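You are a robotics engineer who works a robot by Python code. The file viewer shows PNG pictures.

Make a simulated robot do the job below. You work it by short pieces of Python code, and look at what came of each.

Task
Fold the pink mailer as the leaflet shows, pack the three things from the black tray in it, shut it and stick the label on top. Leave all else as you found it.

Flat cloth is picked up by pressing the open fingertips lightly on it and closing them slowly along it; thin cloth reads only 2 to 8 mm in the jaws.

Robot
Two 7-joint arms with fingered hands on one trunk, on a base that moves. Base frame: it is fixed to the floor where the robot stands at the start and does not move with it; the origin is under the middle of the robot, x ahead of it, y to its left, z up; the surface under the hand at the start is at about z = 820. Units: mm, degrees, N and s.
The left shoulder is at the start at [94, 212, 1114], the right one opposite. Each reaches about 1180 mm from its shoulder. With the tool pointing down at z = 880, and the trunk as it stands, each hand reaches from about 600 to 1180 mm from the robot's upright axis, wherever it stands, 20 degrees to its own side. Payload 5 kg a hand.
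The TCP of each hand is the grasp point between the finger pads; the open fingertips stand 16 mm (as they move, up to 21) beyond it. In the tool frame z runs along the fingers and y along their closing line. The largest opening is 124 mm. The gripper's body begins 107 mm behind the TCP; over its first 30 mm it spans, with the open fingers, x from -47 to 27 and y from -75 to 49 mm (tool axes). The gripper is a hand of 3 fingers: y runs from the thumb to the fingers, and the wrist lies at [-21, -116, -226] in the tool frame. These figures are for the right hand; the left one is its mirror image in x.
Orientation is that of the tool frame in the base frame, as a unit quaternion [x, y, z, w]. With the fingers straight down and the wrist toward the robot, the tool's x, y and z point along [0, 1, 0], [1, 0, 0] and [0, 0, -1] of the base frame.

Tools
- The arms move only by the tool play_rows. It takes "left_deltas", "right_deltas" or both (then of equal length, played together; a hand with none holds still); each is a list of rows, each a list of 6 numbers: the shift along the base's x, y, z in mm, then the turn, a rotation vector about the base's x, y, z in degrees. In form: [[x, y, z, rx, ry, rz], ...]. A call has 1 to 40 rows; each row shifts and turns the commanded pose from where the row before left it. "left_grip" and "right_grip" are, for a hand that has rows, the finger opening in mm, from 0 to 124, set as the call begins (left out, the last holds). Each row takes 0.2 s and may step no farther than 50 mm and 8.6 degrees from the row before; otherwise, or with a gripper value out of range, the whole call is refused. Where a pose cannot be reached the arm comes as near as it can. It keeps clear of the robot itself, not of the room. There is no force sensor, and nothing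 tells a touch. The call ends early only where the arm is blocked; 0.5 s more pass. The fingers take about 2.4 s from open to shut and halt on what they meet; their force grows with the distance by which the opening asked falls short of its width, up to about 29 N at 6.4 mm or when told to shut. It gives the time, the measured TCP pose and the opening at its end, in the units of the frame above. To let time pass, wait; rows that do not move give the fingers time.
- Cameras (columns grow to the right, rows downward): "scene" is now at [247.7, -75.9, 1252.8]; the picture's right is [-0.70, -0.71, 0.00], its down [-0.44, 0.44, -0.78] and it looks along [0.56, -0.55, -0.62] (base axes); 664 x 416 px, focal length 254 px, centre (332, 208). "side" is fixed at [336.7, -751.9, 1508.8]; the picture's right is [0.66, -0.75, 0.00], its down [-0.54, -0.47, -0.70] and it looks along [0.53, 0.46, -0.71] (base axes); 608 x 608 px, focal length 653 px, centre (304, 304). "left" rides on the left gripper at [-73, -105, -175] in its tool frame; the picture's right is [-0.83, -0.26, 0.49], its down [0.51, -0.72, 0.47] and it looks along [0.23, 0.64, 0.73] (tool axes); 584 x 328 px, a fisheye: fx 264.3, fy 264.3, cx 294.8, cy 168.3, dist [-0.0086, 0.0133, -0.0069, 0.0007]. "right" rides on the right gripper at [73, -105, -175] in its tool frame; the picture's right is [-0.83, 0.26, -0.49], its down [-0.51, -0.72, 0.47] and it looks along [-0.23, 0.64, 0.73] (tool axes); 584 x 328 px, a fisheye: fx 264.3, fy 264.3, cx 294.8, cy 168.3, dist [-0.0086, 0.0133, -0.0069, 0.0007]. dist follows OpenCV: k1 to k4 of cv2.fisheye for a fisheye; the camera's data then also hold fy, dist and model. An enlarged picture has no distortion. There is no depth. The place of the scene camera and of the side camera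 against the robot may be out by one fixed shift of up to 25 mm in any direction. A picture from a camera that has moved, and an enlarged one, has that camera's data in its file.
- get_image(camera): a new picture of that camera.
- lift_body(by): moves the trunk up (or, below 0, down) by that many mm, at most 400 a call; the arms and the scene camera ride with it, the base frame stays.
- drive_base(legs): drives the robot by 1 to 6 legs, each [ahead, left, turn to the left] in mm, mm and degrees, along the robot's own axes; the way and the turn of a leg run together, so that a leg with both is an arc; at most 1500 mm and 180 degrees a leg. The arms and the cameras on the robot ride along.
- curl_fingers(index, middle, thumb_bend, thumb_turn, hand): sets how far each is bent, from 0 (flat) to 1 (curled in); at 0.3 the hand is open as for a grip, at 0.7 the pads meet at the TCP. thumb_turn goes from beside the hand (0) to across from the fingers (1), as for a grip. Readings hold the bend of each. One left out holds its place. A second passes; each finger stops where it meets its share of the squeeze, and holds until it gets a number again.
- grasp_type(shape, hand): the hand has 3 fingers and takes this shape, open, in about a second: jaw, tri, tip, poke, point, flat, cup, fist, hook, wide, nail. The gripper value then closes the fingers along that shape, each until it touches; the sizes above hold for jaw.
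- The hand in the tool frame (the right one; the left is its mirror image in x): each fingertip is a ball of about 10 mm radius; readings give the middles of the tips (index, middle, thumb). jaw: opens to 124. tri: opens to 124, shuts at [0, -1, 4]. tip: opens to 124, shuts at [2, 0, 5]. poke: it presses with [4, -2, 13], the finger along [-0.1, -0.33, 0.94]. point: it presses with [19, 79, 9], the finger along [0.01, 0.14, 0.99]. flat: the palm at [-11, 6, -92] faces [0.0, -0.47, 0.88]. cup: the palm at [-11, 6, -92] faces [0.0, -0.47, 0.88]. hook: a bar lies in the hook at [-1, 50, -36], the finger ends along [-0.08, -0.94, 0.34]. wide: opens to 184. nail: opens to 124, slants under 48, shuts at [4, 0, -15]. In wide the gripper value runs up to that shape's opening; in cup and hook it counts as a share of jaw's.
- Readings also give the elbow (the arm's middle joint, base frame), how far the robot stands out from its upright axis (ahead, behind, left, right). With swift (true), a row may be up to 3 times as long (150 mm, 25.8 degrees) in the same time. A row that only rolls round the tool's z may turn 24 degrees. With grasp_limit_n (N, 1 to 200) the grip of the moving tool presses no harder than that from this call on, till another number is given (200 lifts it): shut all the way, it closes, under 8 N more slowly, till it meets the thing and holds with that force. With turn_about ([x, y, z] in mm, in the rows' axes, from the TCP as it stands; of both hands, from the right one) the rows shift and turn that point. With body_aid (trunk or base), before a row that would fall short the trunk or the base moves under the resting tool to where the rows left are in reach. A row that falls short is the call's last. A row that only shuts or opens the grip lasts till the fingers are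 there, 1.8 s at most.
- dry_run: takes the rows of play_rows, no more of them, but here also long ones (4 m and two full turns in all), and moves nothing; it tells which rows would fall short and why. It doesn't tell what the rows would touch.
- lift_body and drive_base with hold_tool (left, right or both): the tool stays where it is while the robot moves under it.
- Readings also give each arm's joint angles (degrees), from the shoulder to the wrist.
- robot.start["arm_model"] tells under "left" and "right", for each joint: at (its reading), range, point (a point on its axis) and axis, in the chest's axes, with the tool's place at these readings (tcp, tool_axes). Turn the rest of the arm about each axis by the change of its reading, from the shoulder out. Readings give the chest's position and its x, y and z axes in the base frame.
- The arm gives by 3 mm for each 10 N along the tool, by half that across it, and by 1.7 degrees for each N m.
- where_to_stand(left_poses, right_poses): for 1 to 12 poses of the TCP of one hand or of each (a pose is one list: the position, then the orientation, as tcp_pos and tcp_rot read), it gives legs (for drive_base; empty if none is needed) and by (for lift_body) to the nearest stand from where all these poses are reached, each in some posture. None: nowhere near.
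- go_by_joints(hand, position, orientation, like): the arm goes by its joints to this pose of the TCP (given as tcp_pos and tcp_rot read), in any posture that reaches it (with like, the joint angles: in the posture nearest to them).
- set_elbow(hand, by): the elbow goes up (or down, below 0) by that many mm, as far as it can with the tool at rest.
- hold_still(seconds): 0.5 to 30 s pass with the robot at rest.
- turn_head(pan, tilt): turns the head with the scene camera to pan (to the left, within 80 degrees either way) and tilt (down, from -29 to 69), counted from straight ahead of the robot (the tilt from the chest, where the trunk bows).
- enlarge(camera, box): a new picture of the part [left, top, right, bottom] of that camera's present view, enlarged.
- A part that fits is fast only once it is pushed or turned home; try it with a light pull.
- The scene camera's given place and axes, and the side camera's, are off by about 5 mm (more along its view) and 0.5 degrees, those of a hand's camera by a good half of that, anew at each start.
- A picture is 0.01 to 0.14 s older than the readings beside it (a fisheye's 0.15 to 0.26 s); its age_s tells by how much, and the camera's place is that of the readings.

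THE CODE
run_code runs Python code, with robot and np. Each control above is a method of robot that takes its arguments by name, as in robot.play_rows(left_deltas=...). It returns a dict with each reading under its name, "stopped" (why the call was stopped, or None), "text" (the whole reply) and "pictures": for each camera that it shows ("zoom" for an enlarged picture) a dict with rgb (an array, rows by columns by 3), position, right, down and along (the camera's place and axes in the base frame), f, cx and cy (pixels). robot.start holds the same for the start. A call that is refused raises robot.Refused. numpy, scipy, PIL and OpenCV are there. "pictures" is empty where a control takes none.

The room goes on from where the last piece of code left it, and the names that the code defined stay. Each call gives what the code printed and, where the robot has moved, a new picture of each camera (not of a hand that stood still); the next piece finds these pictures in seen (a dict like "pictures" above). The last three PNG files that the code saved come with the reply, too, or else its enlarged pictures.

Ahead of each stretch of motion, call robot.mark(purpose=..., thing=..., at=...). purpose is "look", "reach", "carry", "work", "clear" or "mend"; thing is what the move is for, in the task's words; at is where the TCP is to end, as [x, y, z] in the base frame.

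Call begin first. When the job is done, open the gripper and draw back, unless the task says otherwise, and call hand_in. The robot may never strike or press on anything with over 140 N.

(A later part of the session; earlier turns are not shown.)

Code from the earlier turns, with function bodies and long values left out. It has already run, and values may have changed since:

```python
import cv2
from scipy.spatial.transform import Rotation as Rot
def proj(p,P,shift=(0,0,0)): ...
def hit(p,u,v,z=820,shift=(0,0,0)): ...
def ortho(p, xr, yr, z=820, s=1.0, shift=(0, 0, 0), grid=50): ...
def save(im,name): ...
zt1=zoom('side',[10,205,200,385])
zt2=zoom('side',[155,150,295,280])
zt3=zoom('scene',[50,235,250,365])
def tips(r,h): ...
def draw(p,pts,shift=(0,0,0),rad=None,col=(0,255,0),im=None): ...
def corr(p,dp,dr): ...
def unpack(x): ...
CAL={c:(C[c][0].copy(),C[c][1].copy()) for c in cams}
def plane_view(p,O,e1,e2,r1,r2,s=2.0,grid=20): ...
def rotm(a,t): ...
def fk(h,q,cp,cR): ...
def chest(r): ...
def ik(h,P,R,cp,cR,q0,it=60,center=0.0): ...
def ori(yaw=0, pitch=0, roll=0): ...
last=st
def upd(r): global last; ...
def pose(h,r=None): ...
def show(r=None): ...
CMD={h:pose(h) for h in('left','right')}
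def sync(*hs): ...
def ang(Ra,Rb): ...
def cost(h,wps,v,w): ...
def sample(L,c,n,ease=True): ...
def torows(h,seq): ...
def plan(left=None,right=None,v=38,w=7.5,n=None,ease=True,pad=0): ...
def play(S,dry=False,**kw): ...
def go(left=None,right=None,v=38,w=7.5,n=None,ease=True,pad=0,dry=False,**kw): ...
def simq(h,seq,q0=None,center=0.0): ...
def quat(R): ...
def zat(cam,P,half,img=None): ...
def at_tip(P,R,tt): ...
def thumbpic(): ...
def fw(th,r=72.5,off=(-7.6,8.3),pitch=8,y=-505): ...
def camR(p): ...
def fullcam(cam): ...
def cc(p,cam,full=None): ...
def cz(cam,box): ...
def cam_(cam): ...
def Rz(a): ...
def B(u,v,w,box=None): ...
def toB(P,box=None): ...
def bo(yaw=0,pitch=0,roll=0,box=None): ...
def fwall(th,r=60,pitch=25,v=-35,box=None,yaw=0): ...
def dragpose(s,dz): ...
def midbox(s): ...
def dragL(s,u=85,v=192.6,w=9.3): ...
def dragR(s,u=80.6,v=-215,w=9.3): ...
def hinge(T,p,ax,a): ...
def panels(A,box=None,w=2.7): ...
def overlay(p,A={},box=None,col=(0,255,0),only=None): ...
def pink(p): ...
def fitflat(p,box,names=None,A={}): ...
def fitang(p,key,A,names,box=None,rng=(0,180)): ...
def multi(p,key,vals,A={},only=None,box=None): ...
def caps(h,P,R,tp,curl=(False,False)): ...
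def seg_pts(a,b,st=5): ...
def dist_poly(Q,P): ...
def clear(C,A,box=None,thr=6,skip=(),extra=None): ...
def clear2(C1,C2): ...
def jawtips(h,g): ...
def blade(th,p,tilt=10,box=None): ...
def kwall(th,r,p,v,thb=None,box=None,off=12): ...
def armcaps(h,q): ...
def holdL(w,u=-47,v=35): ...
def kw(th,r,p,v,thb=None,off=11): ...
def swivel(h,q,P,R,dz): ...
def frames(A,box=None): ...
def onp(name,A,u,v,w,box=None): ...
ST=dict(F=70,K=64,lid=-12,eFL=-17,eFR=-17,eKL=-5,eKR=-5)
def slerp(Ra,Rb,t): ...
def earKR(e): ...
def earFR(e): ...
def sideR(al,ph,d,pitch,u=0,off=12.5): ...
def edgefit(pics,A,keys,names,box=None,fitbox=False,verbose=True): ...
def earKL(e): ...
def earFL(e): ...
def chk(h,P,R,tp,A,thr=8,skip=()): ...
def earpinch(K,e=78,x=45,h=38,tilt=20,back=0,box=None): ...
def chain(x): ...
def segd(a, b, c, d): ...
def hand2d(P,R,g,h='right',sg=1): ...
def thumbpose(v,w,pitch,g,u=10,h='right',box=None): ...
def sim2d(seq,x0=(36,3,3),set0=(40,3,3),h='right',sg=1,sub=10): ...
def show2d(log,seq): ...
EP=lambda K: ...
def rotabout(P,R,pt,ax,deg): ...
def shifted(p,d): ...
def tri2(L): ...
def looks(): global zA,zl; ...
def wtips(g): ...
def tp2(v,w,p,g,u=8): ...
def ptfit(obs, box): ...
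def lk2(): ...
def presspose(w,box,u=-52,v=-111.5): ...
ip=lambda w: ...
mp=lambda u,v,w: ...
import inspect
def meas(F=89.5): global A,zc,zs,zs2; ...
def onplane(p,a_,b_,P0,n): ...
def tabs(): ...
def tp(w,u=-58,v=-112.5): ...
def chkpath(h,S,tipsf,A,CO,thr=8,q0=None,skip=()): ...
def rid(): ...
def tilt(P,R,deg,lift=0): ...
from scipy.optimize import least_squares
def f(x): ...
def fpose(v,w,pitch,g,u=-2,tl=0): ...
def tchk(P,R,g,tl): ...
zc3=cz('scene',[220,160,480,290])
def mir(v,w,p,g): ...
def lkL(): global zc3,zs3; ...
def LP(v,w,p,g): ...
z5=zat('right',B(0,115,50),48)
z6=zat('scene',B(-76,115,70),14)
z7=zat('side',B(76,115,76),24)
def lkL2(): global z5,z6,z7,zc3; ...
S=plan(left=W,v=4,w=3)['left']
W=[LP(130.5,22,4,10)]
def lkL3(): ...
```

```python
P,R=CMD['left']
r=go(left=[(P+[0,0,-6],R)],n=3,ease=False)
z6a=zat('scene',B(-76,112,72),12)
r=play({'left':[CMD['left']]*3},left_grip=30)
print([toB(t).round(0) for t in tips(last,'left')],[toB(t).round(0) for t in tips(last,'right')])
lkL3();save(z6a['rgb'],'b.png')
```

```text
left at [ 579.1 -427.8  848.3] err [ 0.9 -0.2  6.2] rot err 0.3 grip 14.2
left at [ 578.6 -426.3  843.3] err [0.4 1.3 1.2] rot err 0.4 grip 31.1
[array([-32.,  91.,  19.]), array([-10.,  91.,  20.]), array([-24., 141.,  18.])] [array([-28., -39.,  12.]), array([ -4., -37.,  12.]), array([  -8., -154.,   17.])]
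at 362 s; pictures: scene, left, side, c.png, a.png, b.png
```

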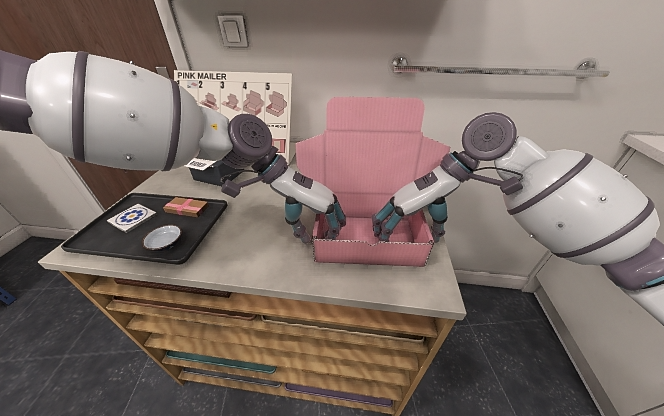

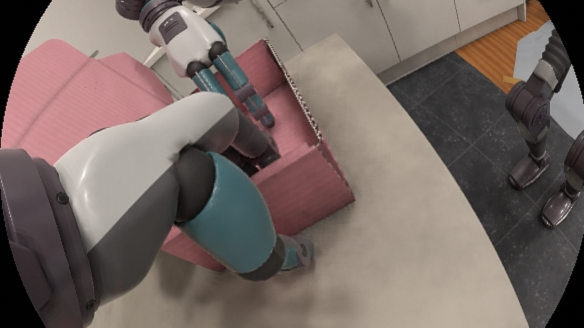

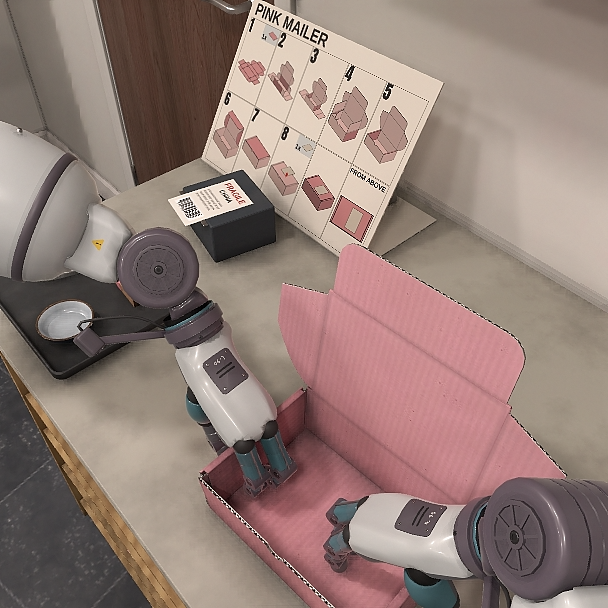

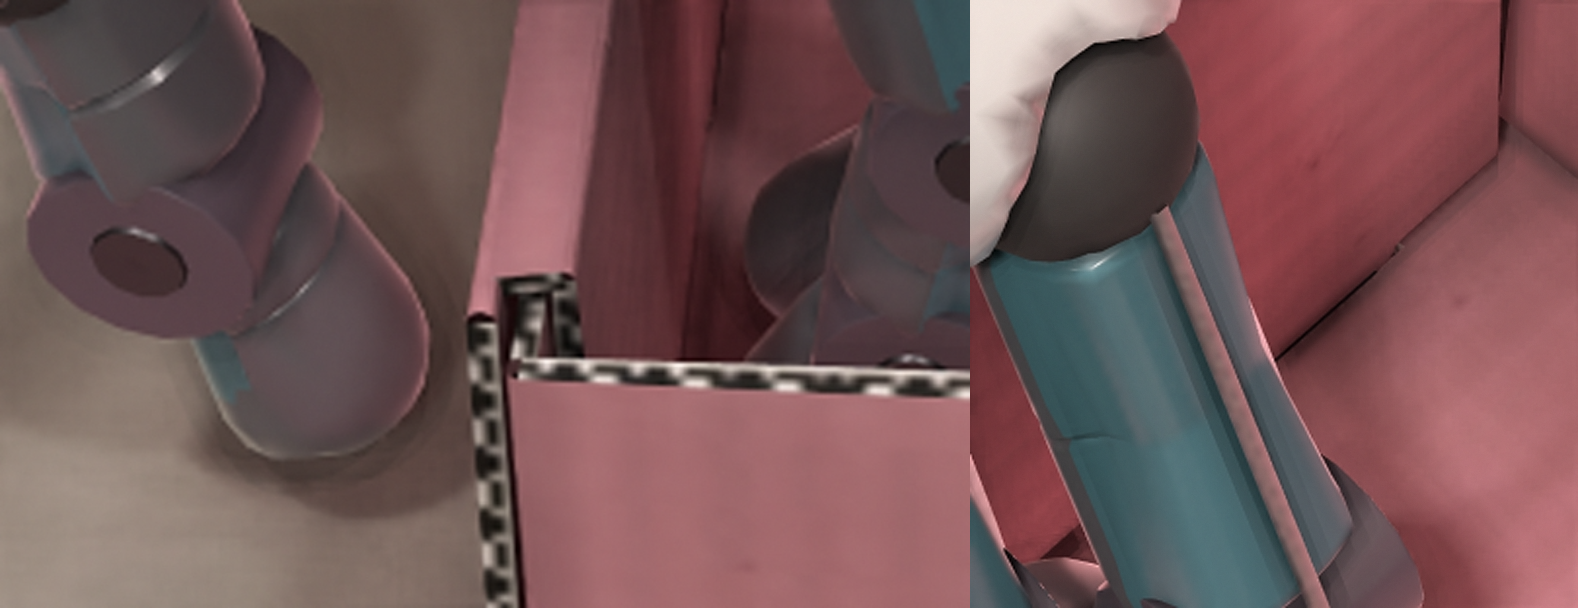

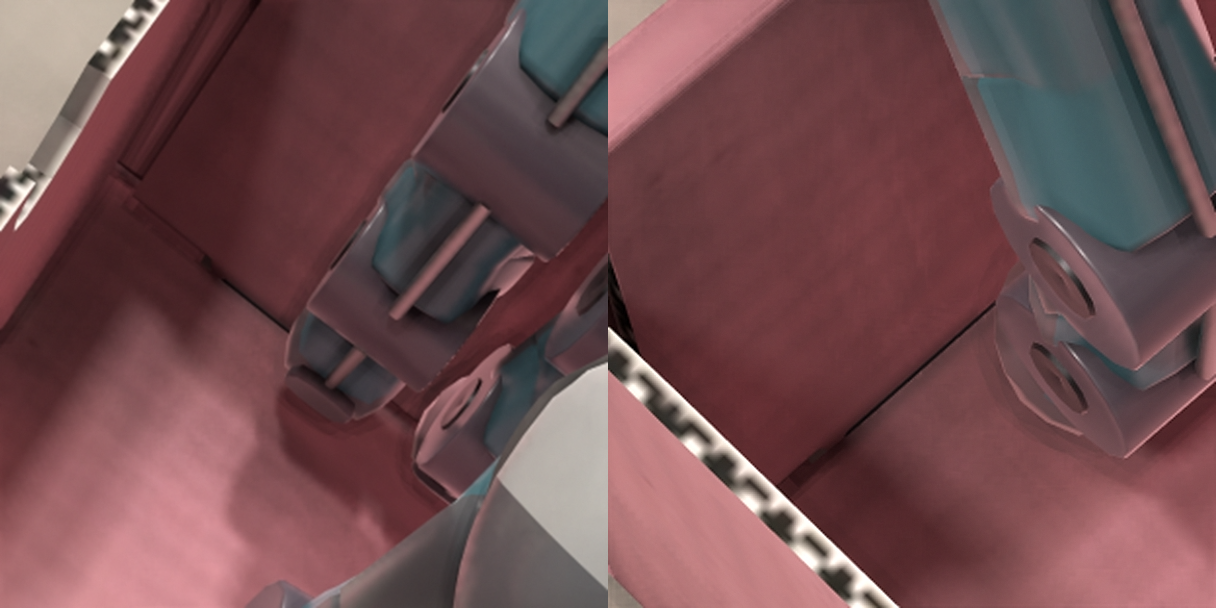

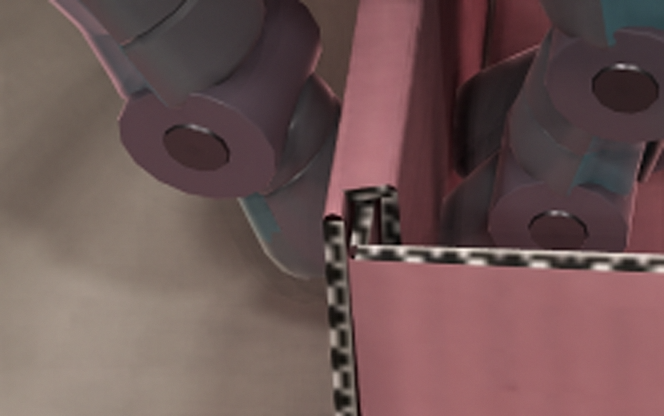

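```python
BOX=dict(c=np.array([596.5,-545.5,821]),a=-3.3)
ST.update(oL=89,sL=86,iL=94,eFL=90,eKL=90,F=85,K=84.5)
zs2=cz('side',[250,230,608,588]);zc=cz('scene',[230,80,530,290])
A,_=edgefit([zs2,zc],ST,['K','lid'],['lid','dL','dR','tuck']);ST.update(K=A['K'],lid=A['lid'])
vb=Rz(BOX['a'])@[0,1,0]
def Rv(deg): return Rot.from_rotvec(np.radians(deg)*(Rz(BOX['a'])@[0,1,0])).as_matrix()
RH=Rv(11.5)@bo(0,0,88);LH=Rv(11.5)@bo(0,0,-88)
Pr,Rr=CMD['right']
Wr=[(Pr+[0,0,95],Rr),(B(-10,-175,150),slerp(Rr,RH,0.35)),(B(50,-240,168),slerp(Rr,RH,0.8)),(B(100,-228,172),RH)]
Sr=plan(right=Wr,v=30,w=7)['right']
chkpath('right',Sr,lambda i:[jawtips('right',96 if i<5 else max(50,96-10*(i-4)))],ST,None,thr=8)
r=play({'right':Sr},dry=True)
```

```text
{'K': np.float64(87.6), 'lid': np.float64(-7.1)} {'c': array([ 596.5, -545.5,  821. ]), 'a': -3.3}
0 [-11. -98.  28.] [ 86.  44. -40. 104.  92. -90. -44.] 0.0 25 [({'middletip-floor': 8}, '')]
1 [-11. -98.  53.] [ 88.  44. -40. 104.  93. -92. -42.] 0.0 23 [({}, '')]
2 [-11. -98.  82.] [ 90.  44. -39. 104.  95. -94. -41.] 0.0 21 [({}, '')]
3 [-11. -98. 110.] [ 93.  43. -39. 104.  96. -96. -39.] 0.0 19 [({}, '')]
4 [ -11. -110.  116.] [ 91.  45. -37. 102.  99. -95. -36.] 0.0 20 [({}, '')]
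5 [ -11. -121.  122.] [ 90.  46. -35. 101. 102. -94. -33.] 0.0 21 [({}, '')]
6 [ -10. -132.  128.] [ 89.  47. -33.  99. 105. -92. -30.] 0.0 23 [({}, '')]
7 [ -10. -144.  134.] [ 87.  48. -31.  98. 108. -91. -26.] 0.0 24 [({}, '')]
8 [ -10. -155.  140.] [ 85.  50. -29.  97. 110. -89. -23.] 0.0 26 [({}, '')]
9 [ -10. -167.  146.] [ 84.  51. -28.  96. 113. -87. -19.] 0.0 28 [({}, '')]
10 [  -8. -177.  151.] [ 82.  52. -26.  95. 115. -85. -16.] 0.0 30 [({}, '')]
11 [  -1. -184.  153.] [ 80.  53. -25.  94. 117. -83. -13.] 0.0 32 [({}, '')]
12 [   6. -192.  155.] [ 78.  54. -24.  93. 119. -80.  -9.] 0.0 35 [({}, '')]
13 [  12. -199.  157.] [ 76.  54. -22.  92. 121. -78.  -6.] 0.0 37 [({}, '')]
14 [  19. -207.  159.] [ 74.  55. -21.  92. 123. -75.  -2.] 0.0 40 [({}, '')]
15 [  26. -214.  161.] [ 72.  56. -20.  92. 124. -72.   2.] 0.0 40 [({}, '')]
16 [  33. -222.  163.] [ 70.  57. -19.  92. 125. -68.   6.] 0.0 39 [({}, '')]
17 [  40. -229.  165.] [ 68.  58. -18.  92. 127. -65.  10.] 0.0 37 [({}, '')]
18 [  47. -237.  167.] [ 66.  59. -17.  93. 128. -61.  14.] 0.0 36 [({}, '')]
19 [  57. -238.  169.] [ 64.  59. -17.  94. 128. -56.  19.] 0.0 36 [({}, '')]
20 [  70. -235.  170.] [ 64.  60. -18.  95. 128. -52.  25.] 0.0 36 [({}, '')]
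21 [  83. -232.  171.] [ 63.  60. -19.  96. 127. -46.  31.] 0.0 37 [({}, '')]
22 [  94. -229.  172.] [ 63.  61. -20.  97. 126. -42.  37.] 0.0 38 [({}, '')]
23 [ 100. -228.  172.] [ 63.  61. -21.  97. 125. -39.  40.] 0.0 39 [({}, '')]
every row is in reach
right fingertips at the last pose, as now bent (base frame): [[741.0, -776.0, 992.0], [736.0, -776.0, 968.0], [625.0, -770.0, 1005.0]]
at 362 s; pictures: scene, side, 1363_zoom.png, 1365_zoom.png
```

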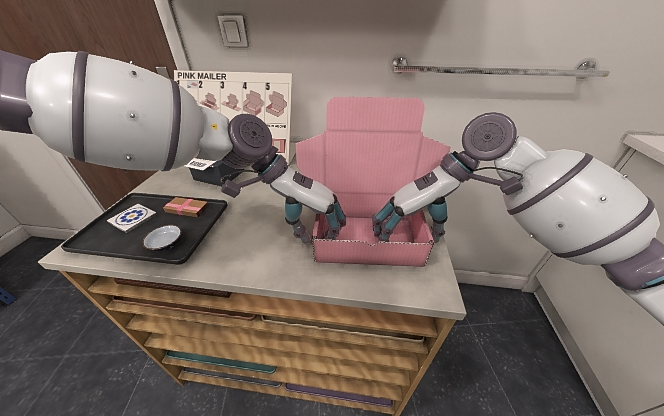

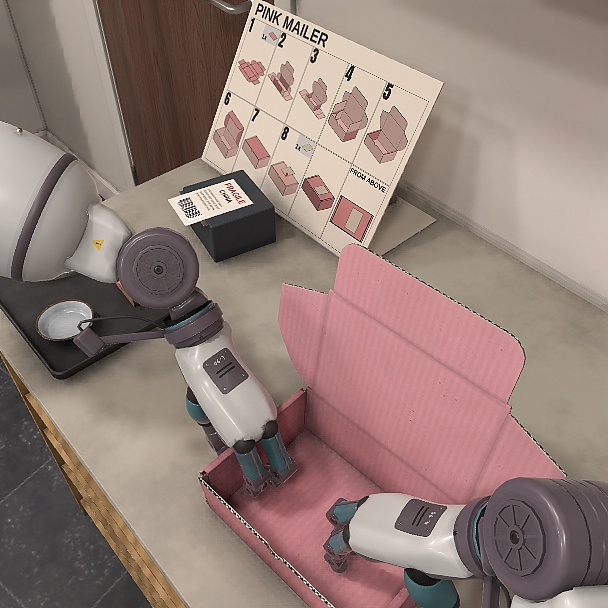

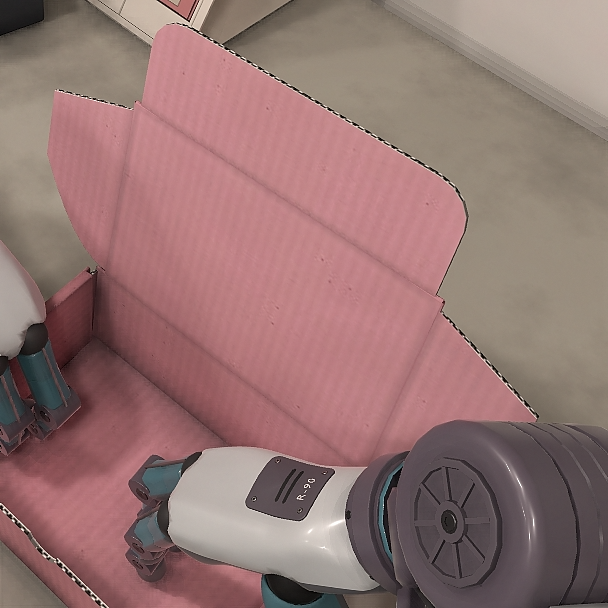

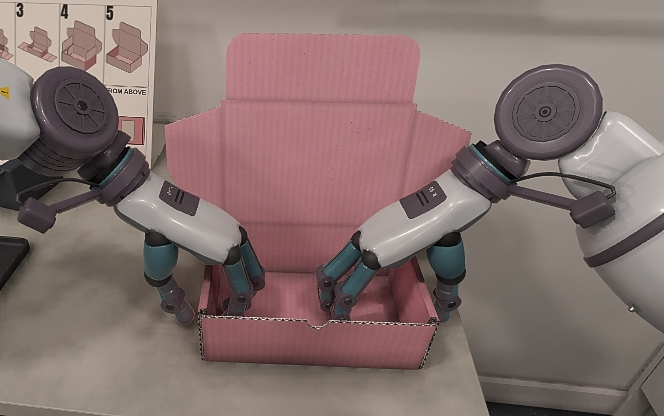

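```python
Pl,Rl=CMD['left'];ft=np.mean(last['left_fingertips'][:2],axis=0)
def lf(v,w): return at_tip(B(-20,v,w),Rl,ft)
Sl=plan(left=[lf(93,90),lf(100,100),lf(111,97)],v=22)['left'];sv=CMD['left'];CMD['left']=Sl[-1];Sl+=plan(left=[lf(111.5,88),lf(111.5,80)],n=6,ease=False)['left'];CMD['left']=sv
print(len(Sl),len(Sr))
robot.mark(purpose='work',thing='pink mailer left inner panel',at=Sl[-1][0].round().tolist())
r=play({'left':Sl[:4],'right':Sr[:4]})
n=len(Sl)
r=play({'left':Sl[4:]+[Sl[-1]]*(len(Sr)-n),'right':Sr[4:]},right_grip=44)
show();print([toB(t).round(0) for t in tips(last,'left')])
z6=zat('scene',B(-76,112,72),12);z7=zat('side',B(40,111,4),26);z8=zat('side',B(-40,111,4),26);save(np.hstack([cv2.resize(z6['rgb'],(970,608)),z7['rgb']]),'c.png')
z6=zat('scene',B(-76,-112,72),12);z5=zat('scene',B(40,-111,4),12);save(np.hstack([z6['rgb'],z5['rgb']]),'a.png')
```

```text
13 24
left at [ 580.8 -425.   900.2] err [1.4 1.5 1.8] rot err 0.4 grip 31.0
right at [ 576.7 -642.8  932. ] err [-3.3  0.2  0.6] rot err 0.5 grip 97.7
left at [ 581.3 -408.   911.7] err [ 0.4 -0.2  7.7] rot err 0.5 grip 30.1
right at [ 680.9 -776.8  992.5] err [-2.3  2.1 -0.5] rot err 0.4 grip 42.9
left [ 581.3 -408.   911.7] grip 30.1 wide [0.6, 0.61, 0.61, 1.0] q [ 148.   43. -120.  103.  -40.   45.  121.] elb [ 332.   47. 1246.] 
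   tips [[572.3, -432.8, 908.2], [595.4, -433.5, 908.9], [582.2, -382.9, 906.0]]
right [ 680.9 -776.8  992.5] grip 42.9 jaw [0.56, 0.56, 0.56, 1.0] q [ 63.  61. -21.  98. 125. -39.  40.] elb [  131. -1094.   918.] 
   tips [[713.6, -773.5, 994.5], [708.7, -774.2, 971.9], [649.0, -771.2, 998.8]]
t 369.5 base [-106.4, -467.9, 0.0] chest [-33.1, -470.0, 1126.7]
[array([-31., 111.,  87.]), array([ -8., 112.,  88.]), array([-24., 162.,  85.])]
at 369 s; pictures: scene, right, left, side, c.png, a.png
```

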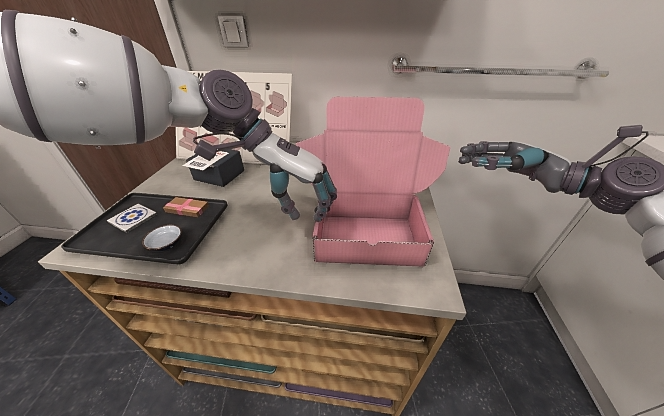

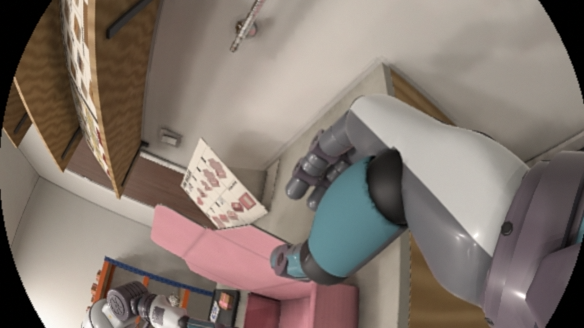

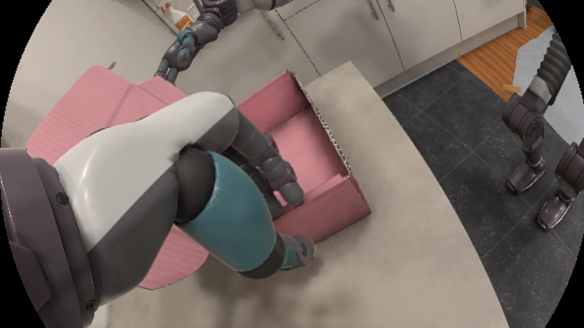

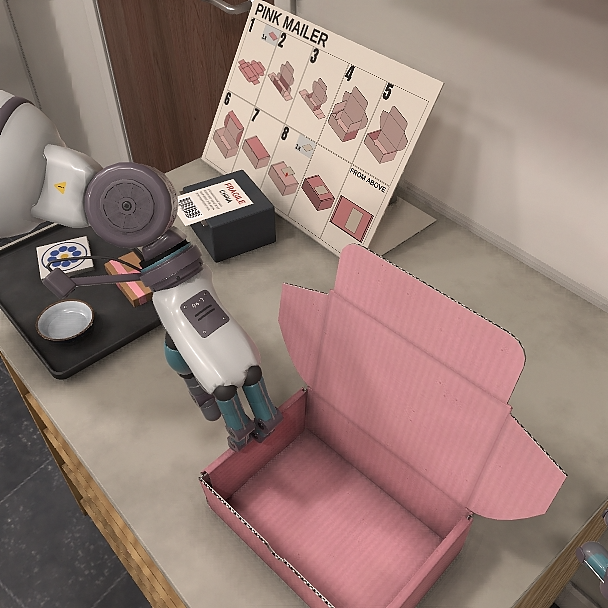

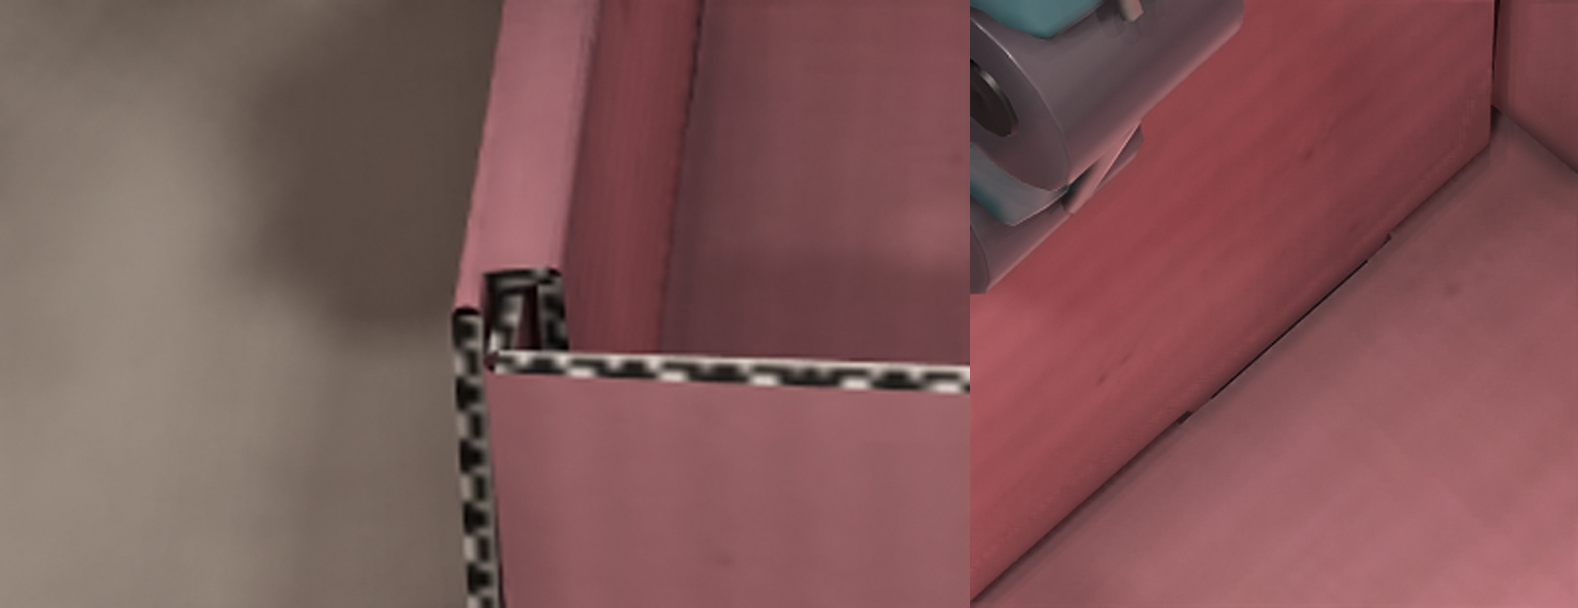

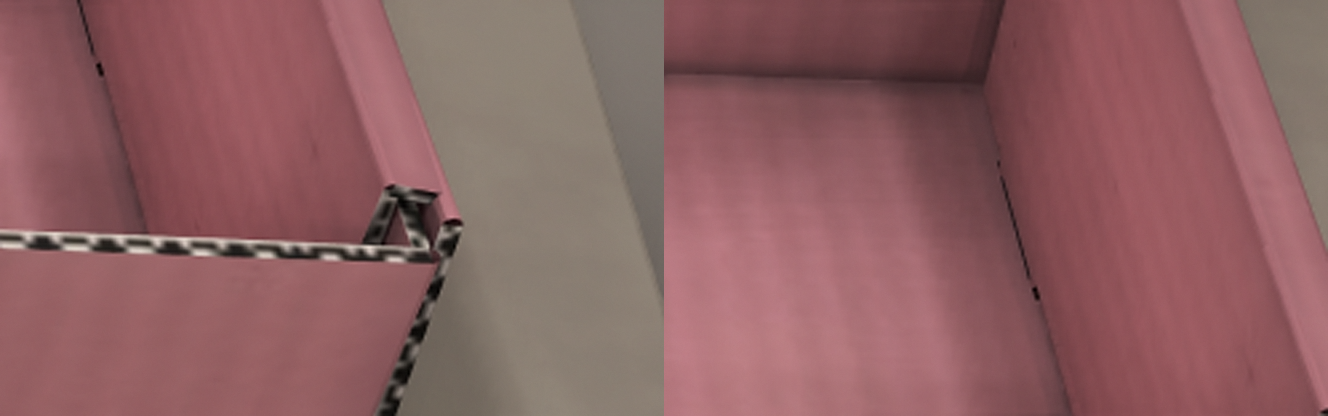

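```python
z6=zat('scene',B(-30,112,84),16);z7=zat('side',B(-25,112,80),30);z4=zat('left',B(-50,112,78),30)
save(np.hstack([cv2.resize(z6['rgb'],(970,608)),z7['rgb']]),'c.png');save(z4['rgb'],'a.png')
for q in([-74,110,77.5],[-74,119.5,77.5],[-78,119.5,76]):print(proj(z4,B(*q)))
```

```text
[476.1 166.6]
[508.1 230.7]
[547.5 218.3]
at 369 s; pictures: c.png, a.png
```

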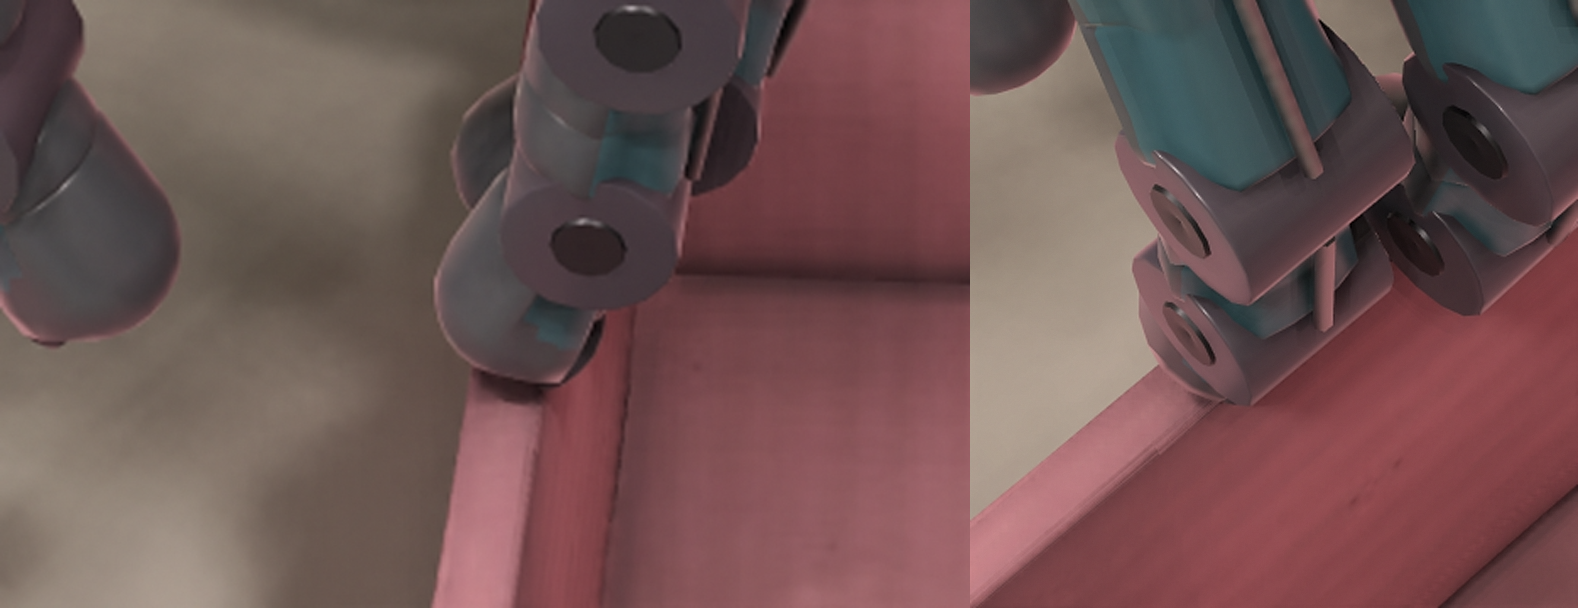

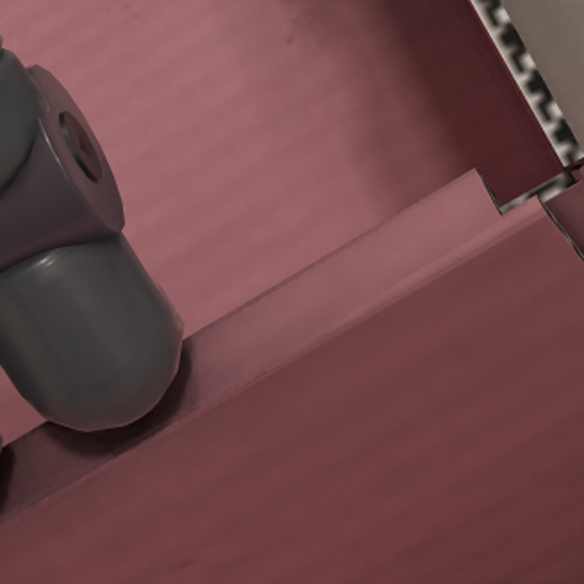

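```python
for z in(zt1,zt2,zt3):print(z.get('cam'),z['rgb'].shape,z['position'],z['f'],list(z.keys()))
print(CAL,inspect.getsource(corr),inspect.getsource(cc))
zT=cz('scene',[100,185,220,260]);save(cv2.resize(zT['rgb'],None,fx=2,fy=2,interpolation=cv2.INTER_CUBIC),'a.png')
save(zt1['rgb'],'b.png');save(zt2['rgb'],'c.png')
```

```text
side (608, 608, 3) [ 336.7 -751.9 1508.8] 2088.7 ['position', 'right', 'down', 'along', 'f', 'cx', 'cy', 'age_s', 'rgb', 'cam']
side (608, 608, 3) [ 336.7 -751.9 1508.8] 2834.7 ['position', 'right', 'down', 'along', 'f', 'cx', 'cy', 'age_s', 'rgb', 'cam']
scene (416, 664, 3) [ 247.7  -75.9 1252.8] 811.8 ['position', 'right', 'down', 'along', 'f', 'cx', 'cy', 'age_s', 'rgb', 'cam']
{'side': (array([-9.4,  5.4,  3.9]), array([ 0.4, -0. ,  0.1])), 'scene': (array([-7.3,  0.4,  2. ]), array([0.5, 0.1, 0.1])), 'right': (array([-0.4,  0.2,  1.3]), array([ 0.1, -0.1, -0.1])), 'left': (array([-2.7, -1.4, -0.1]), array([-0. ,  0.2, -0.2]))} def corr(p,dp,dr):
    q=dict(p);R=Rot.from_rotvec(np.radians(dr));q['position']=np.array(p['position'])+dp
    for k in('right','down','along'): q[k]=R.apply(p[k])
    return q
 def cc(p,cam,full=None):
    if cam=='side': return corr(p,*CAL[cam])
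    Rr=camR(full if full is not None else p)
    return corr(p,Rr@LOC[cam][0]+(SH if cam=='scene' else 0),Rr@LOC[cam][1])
at 369 s; pictures: a.png, b.png, c.png
```

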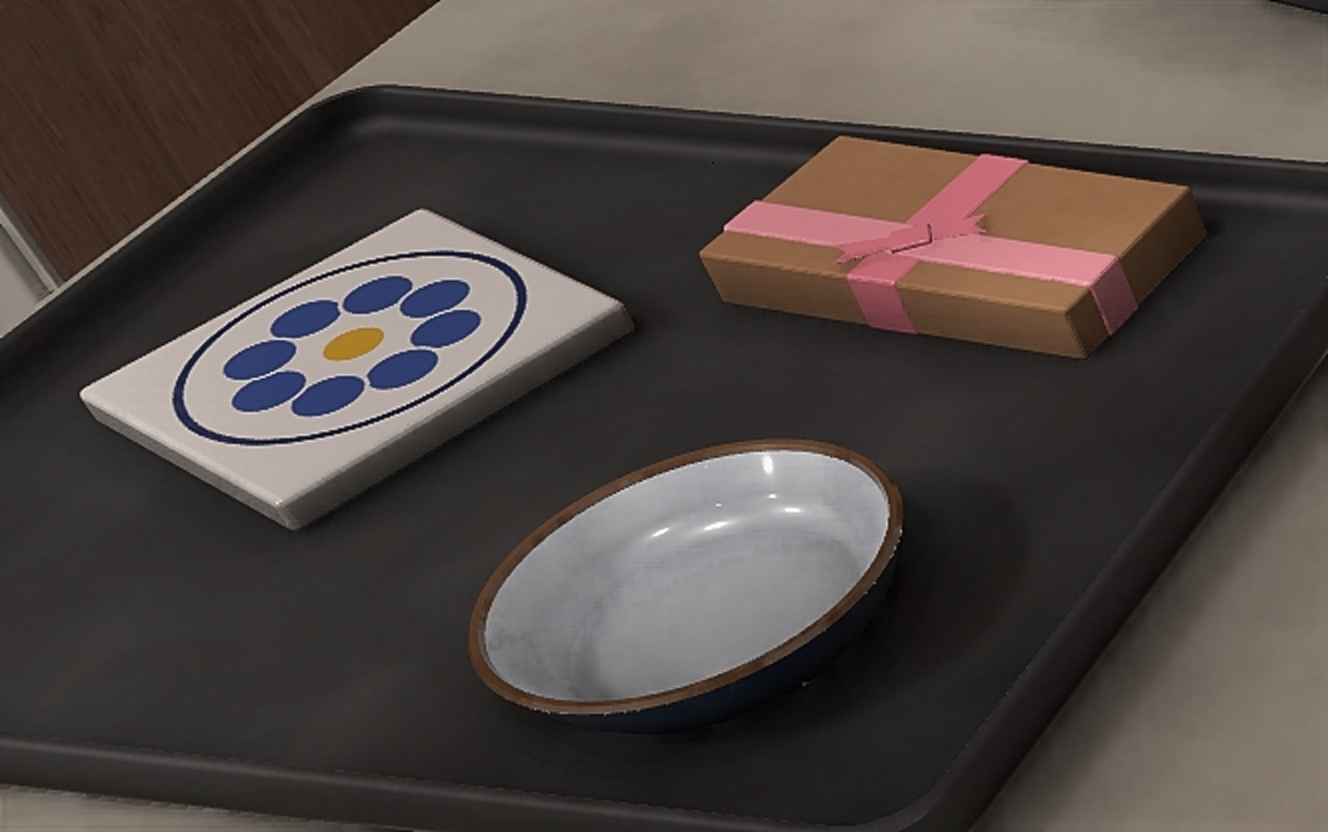

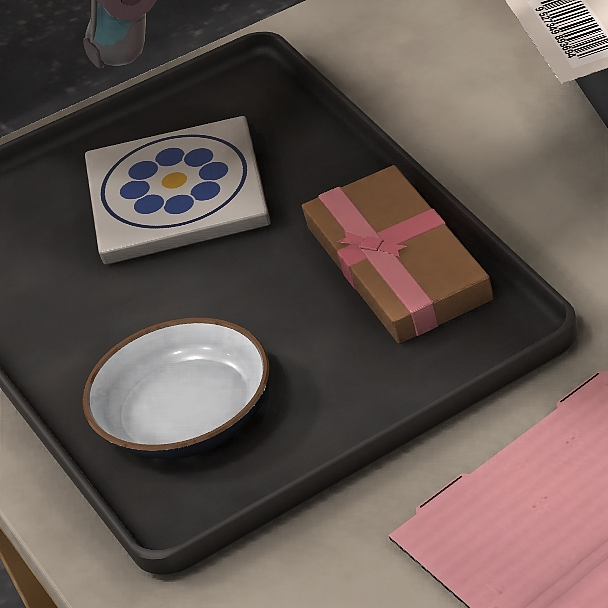

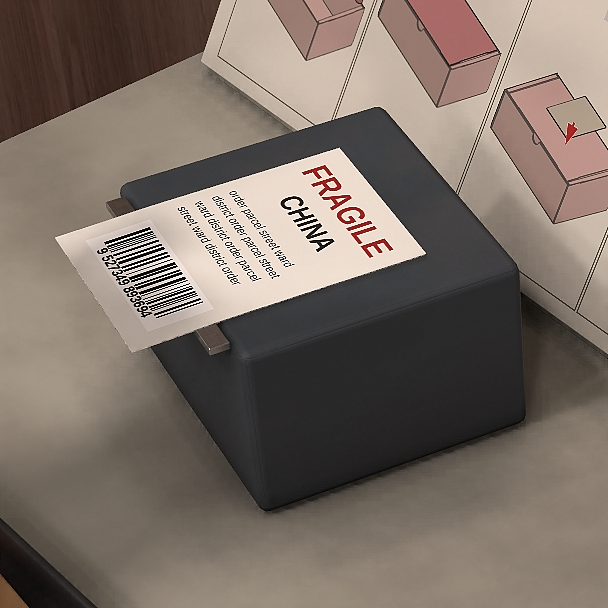

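```python
save(cv2.resize(zt3['rgb'],None,fx=2,fy=2,interpolation=cv2.INTER_CUBIC),'a.png');save(cv2.resize(zt1['rgb'],None,fx=2,fy=2,interpolation=cv2.INTER_CUBIC),'b.png')
```

```text
at 369 s; pictures: a.png, b.png
```

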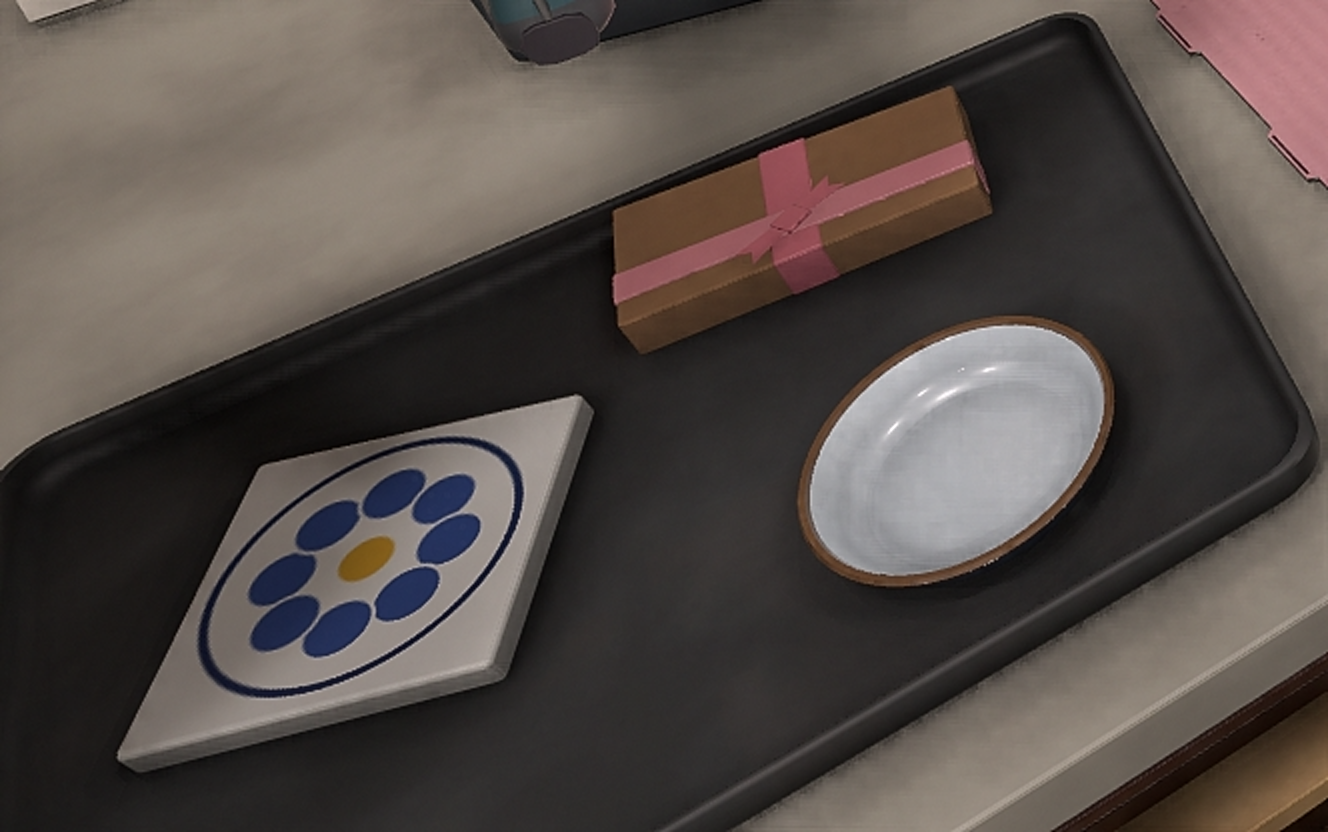

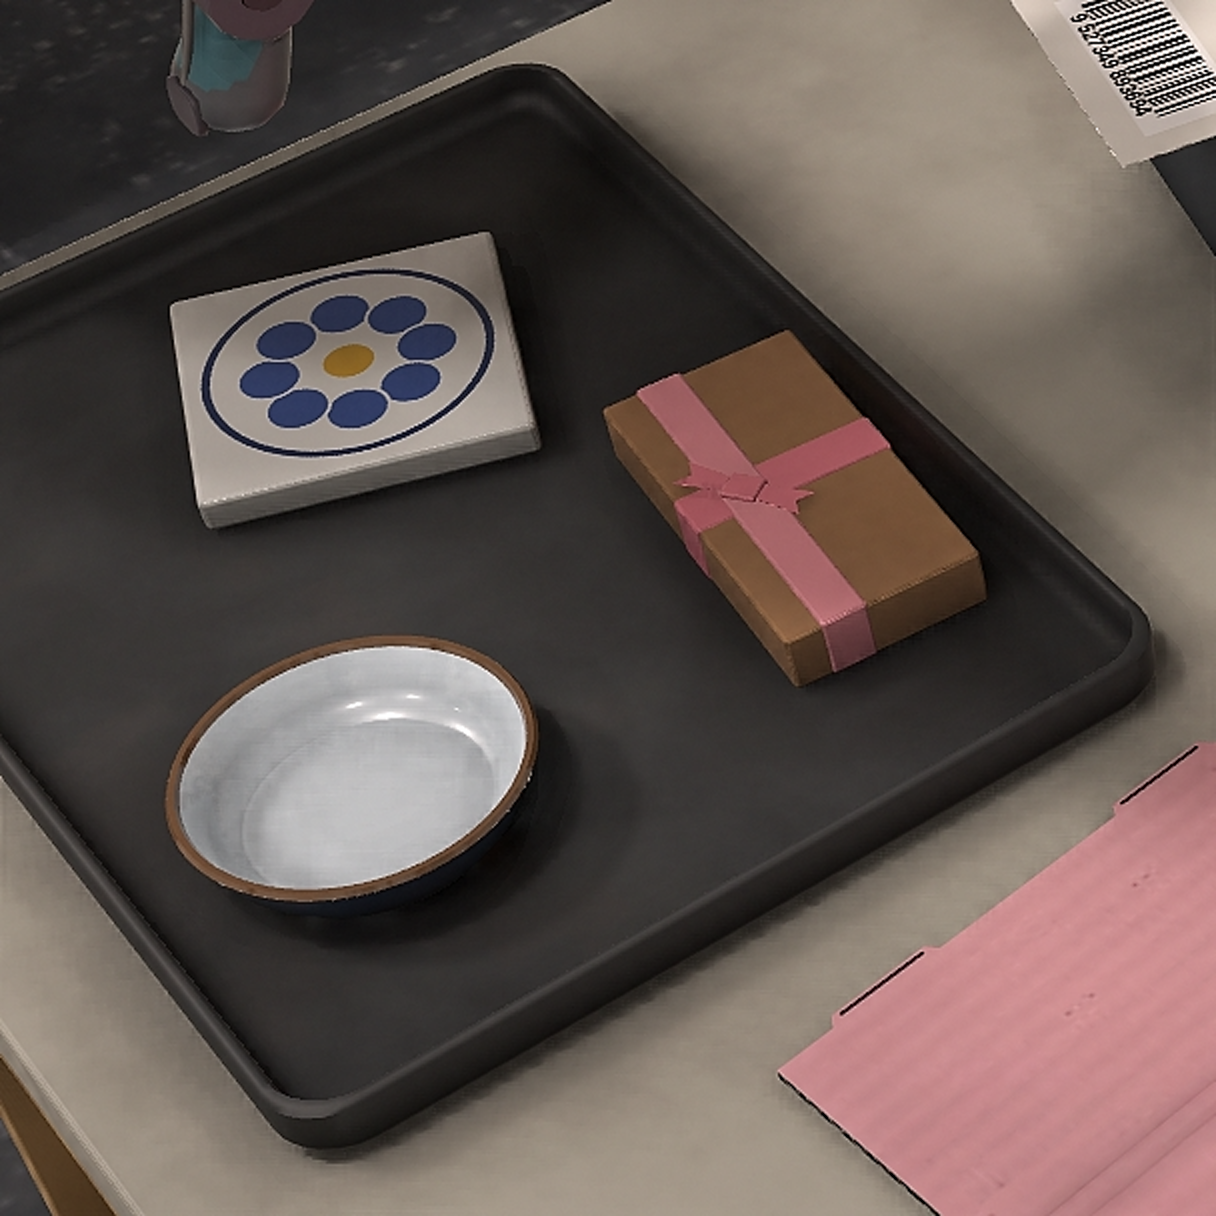

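```python
p1=corr(zt1,*CAL['side']);p3=corr(zt3,*CAL['scene']);p2=zT
def T3(a,b,c):
    L=[(p,x[0]/2-0.25,x[1]/2-0.25) for p,x in((p1,a),(p2,b),(p3,c)) if x];return tri2(L)
pts={'tile_BL':((490,232),(422,208),(260,465)),'tile_BR':((537,424),(622,303),(582,394)),'tile_FR':((200,504),(284,504),(498,663)),'tile_FL':((169,304),(79,393),(117,756)),
'tile_FRb':((210,529),(297,532),(503,679)),'tile_c':((349,360),(354,343),(367,558)),
'gift_BL':((789,330),(840,135),(612,209)),'gift_BR':((979,555),(1188,186),(952,86)),'gift_FR':((789,643),(1067,309),(983,187)),'gift_FL':((603,412),(697,253),(619,327)),'gift_FRb':((799,688),(1086,359),(993,212)),'gift_FLb':(None,(724,302),(642,354))}
PT={}
for k,v in pts.items():
    X,e=T3(*v);PT[k]=X;print(k,X.round(1),e)
rim={0:[(166,800),(390,635),(538,740),(320,902),(230,688),(490,835),(490,662),(200,870)],1:[(469,645),(780,439),(903,510),(590,714),(560,515),(790,655),(660,463),(870,580)],2:[(797,500),(1020,317),(1115,395),(900,586),(860,385),(1050,520)]}
def fr(x):
    o=[]
    for p,k in((p1,0),(p2,1),(p3,2)):
        for a_,b_ in rim[k]: o.append(np.linalg.norm(hit(p,a_/2-0.25,b_/2-0.25,x[2])[:2]-x[:2])-x[3])
    return o
s=least_squares(fr,[590,-62,845,39]);print(s.x.round(1),np.round(s.fun,1));DISH=s.x
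```

```text
tile_BL [715.8  68.8 837.4] [0.4, 0.8, 0.8]
tile_BR [679.5  -0.5 836.5] [0.6, 0.9, 0.4]
tile_FR [609.   35.  837.2] [1.2, 0.9, 0.3]
tile_FL [645.9 105.3 837.9] [0.6, 1.1, 0.9]
tile_FRb [610.1  37.1 828.2] [0.5, 1.0, 0.8]
tile_c [662.9  52.7 838. ] [0.6, 0.9, 0.5]
gift_BL [738.  -26.4 843.6] [0.7, 1.2, 1.0]
gift_BR [ 716.5 -123.1  842.9] [0.5, 0.8, 0.6]
gift_FR [ 668.6 -113.   842.2] [1.0, 0.8, 0.7]
gift_FL [689.7 -15.6 843. ] [0.5, 0.7, 0.6]
gift_FRb [ 668.8 -112.5  828. ] [0.8, 1.3, 0.8]
gift_FLb [691.8 -15.2 826.8] [0.7, 0.7]
[580.8 -72.4 844.7  40.3] [ 0.1  1.2 -1.  -0.4  2.3 -0.1 -1.  -0.3 -0.8 -0.2  0.6  0.6 -1.1  1.9 -0.5 -0.1  0.3  0.3 -0.3 -1.   0.5 -1.2]
at 369 s; pictures: none, as the robot has not moved
```

```python
o=ortho(p1,[500,820,-220,200],z=838,s=3) if False else None
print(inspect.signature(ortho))
E=[hit(p1,a_/2,b_/2,838) for a_,b_ in[(600,112),(800,298),(1000,487),(1120,598)]];print(np.round(E,1))
E2=[hit(p2,a_/2,b_/2,838) for a_,b_ in[(500,94),(900,127),(1300,162)]];print(np.round(E2,1))
E3=[hit(p3,a_/2,b_/2,838) for a_,b_ in[(100,415),(500,243),(900,77)]];print(np.round(E3,1))
GC=np.mean([PT[k] for k in('gift_BL','gift_BR','gift_FR','gift_FL')],axis=0);gd=np.array([np.cos(np.radians(-12.4)),np.sin(np.radians(-12.4)),0]);print(GC,[round((e-GC)@gd,1) for e in E+E2+E3],[round((e-GC)@np.cross([0,0,1],gd),1) for e in E+E2+E3])
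im=p1['rgb'].astype(float);save(np.clip(cv2.resize(im[130:380,330:600],None,fx=4,fy=4,interpolation=cv2.INTER_CUBIC)*2.5,0,255).astype(np.uint8),'a.png')
im=p3['rgb'].astype(float);save(np.clip(cv2.resize(im[0:200,250:620],None,fx=4,fy=4,interpolation=cv2.INTER_CUBIC)*2.5,0,255).astype(np.uint8),'b.png')
```

```text
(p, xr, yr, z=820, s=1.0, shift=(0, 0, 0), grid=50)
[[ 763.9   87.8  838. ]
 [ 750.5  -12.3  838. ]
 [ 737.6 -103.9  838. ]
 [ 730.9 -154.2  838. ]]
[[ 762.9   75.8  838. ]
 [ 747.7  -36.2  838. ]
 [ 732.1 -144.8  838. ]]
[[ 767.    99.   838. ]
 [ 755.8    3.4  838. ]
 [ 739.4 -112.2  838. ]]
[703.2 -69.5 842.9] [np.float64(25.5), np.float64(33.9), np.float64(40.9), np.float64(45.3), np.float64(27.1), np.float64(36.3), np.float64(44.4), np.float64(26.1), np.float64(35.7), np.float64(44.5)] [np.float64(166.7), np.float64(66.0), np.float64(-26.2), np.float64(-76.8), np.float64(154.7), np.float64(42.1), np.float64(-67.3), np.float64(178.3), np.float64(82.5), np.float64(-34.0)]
at 369 s; pictures: a.png, b.png
```

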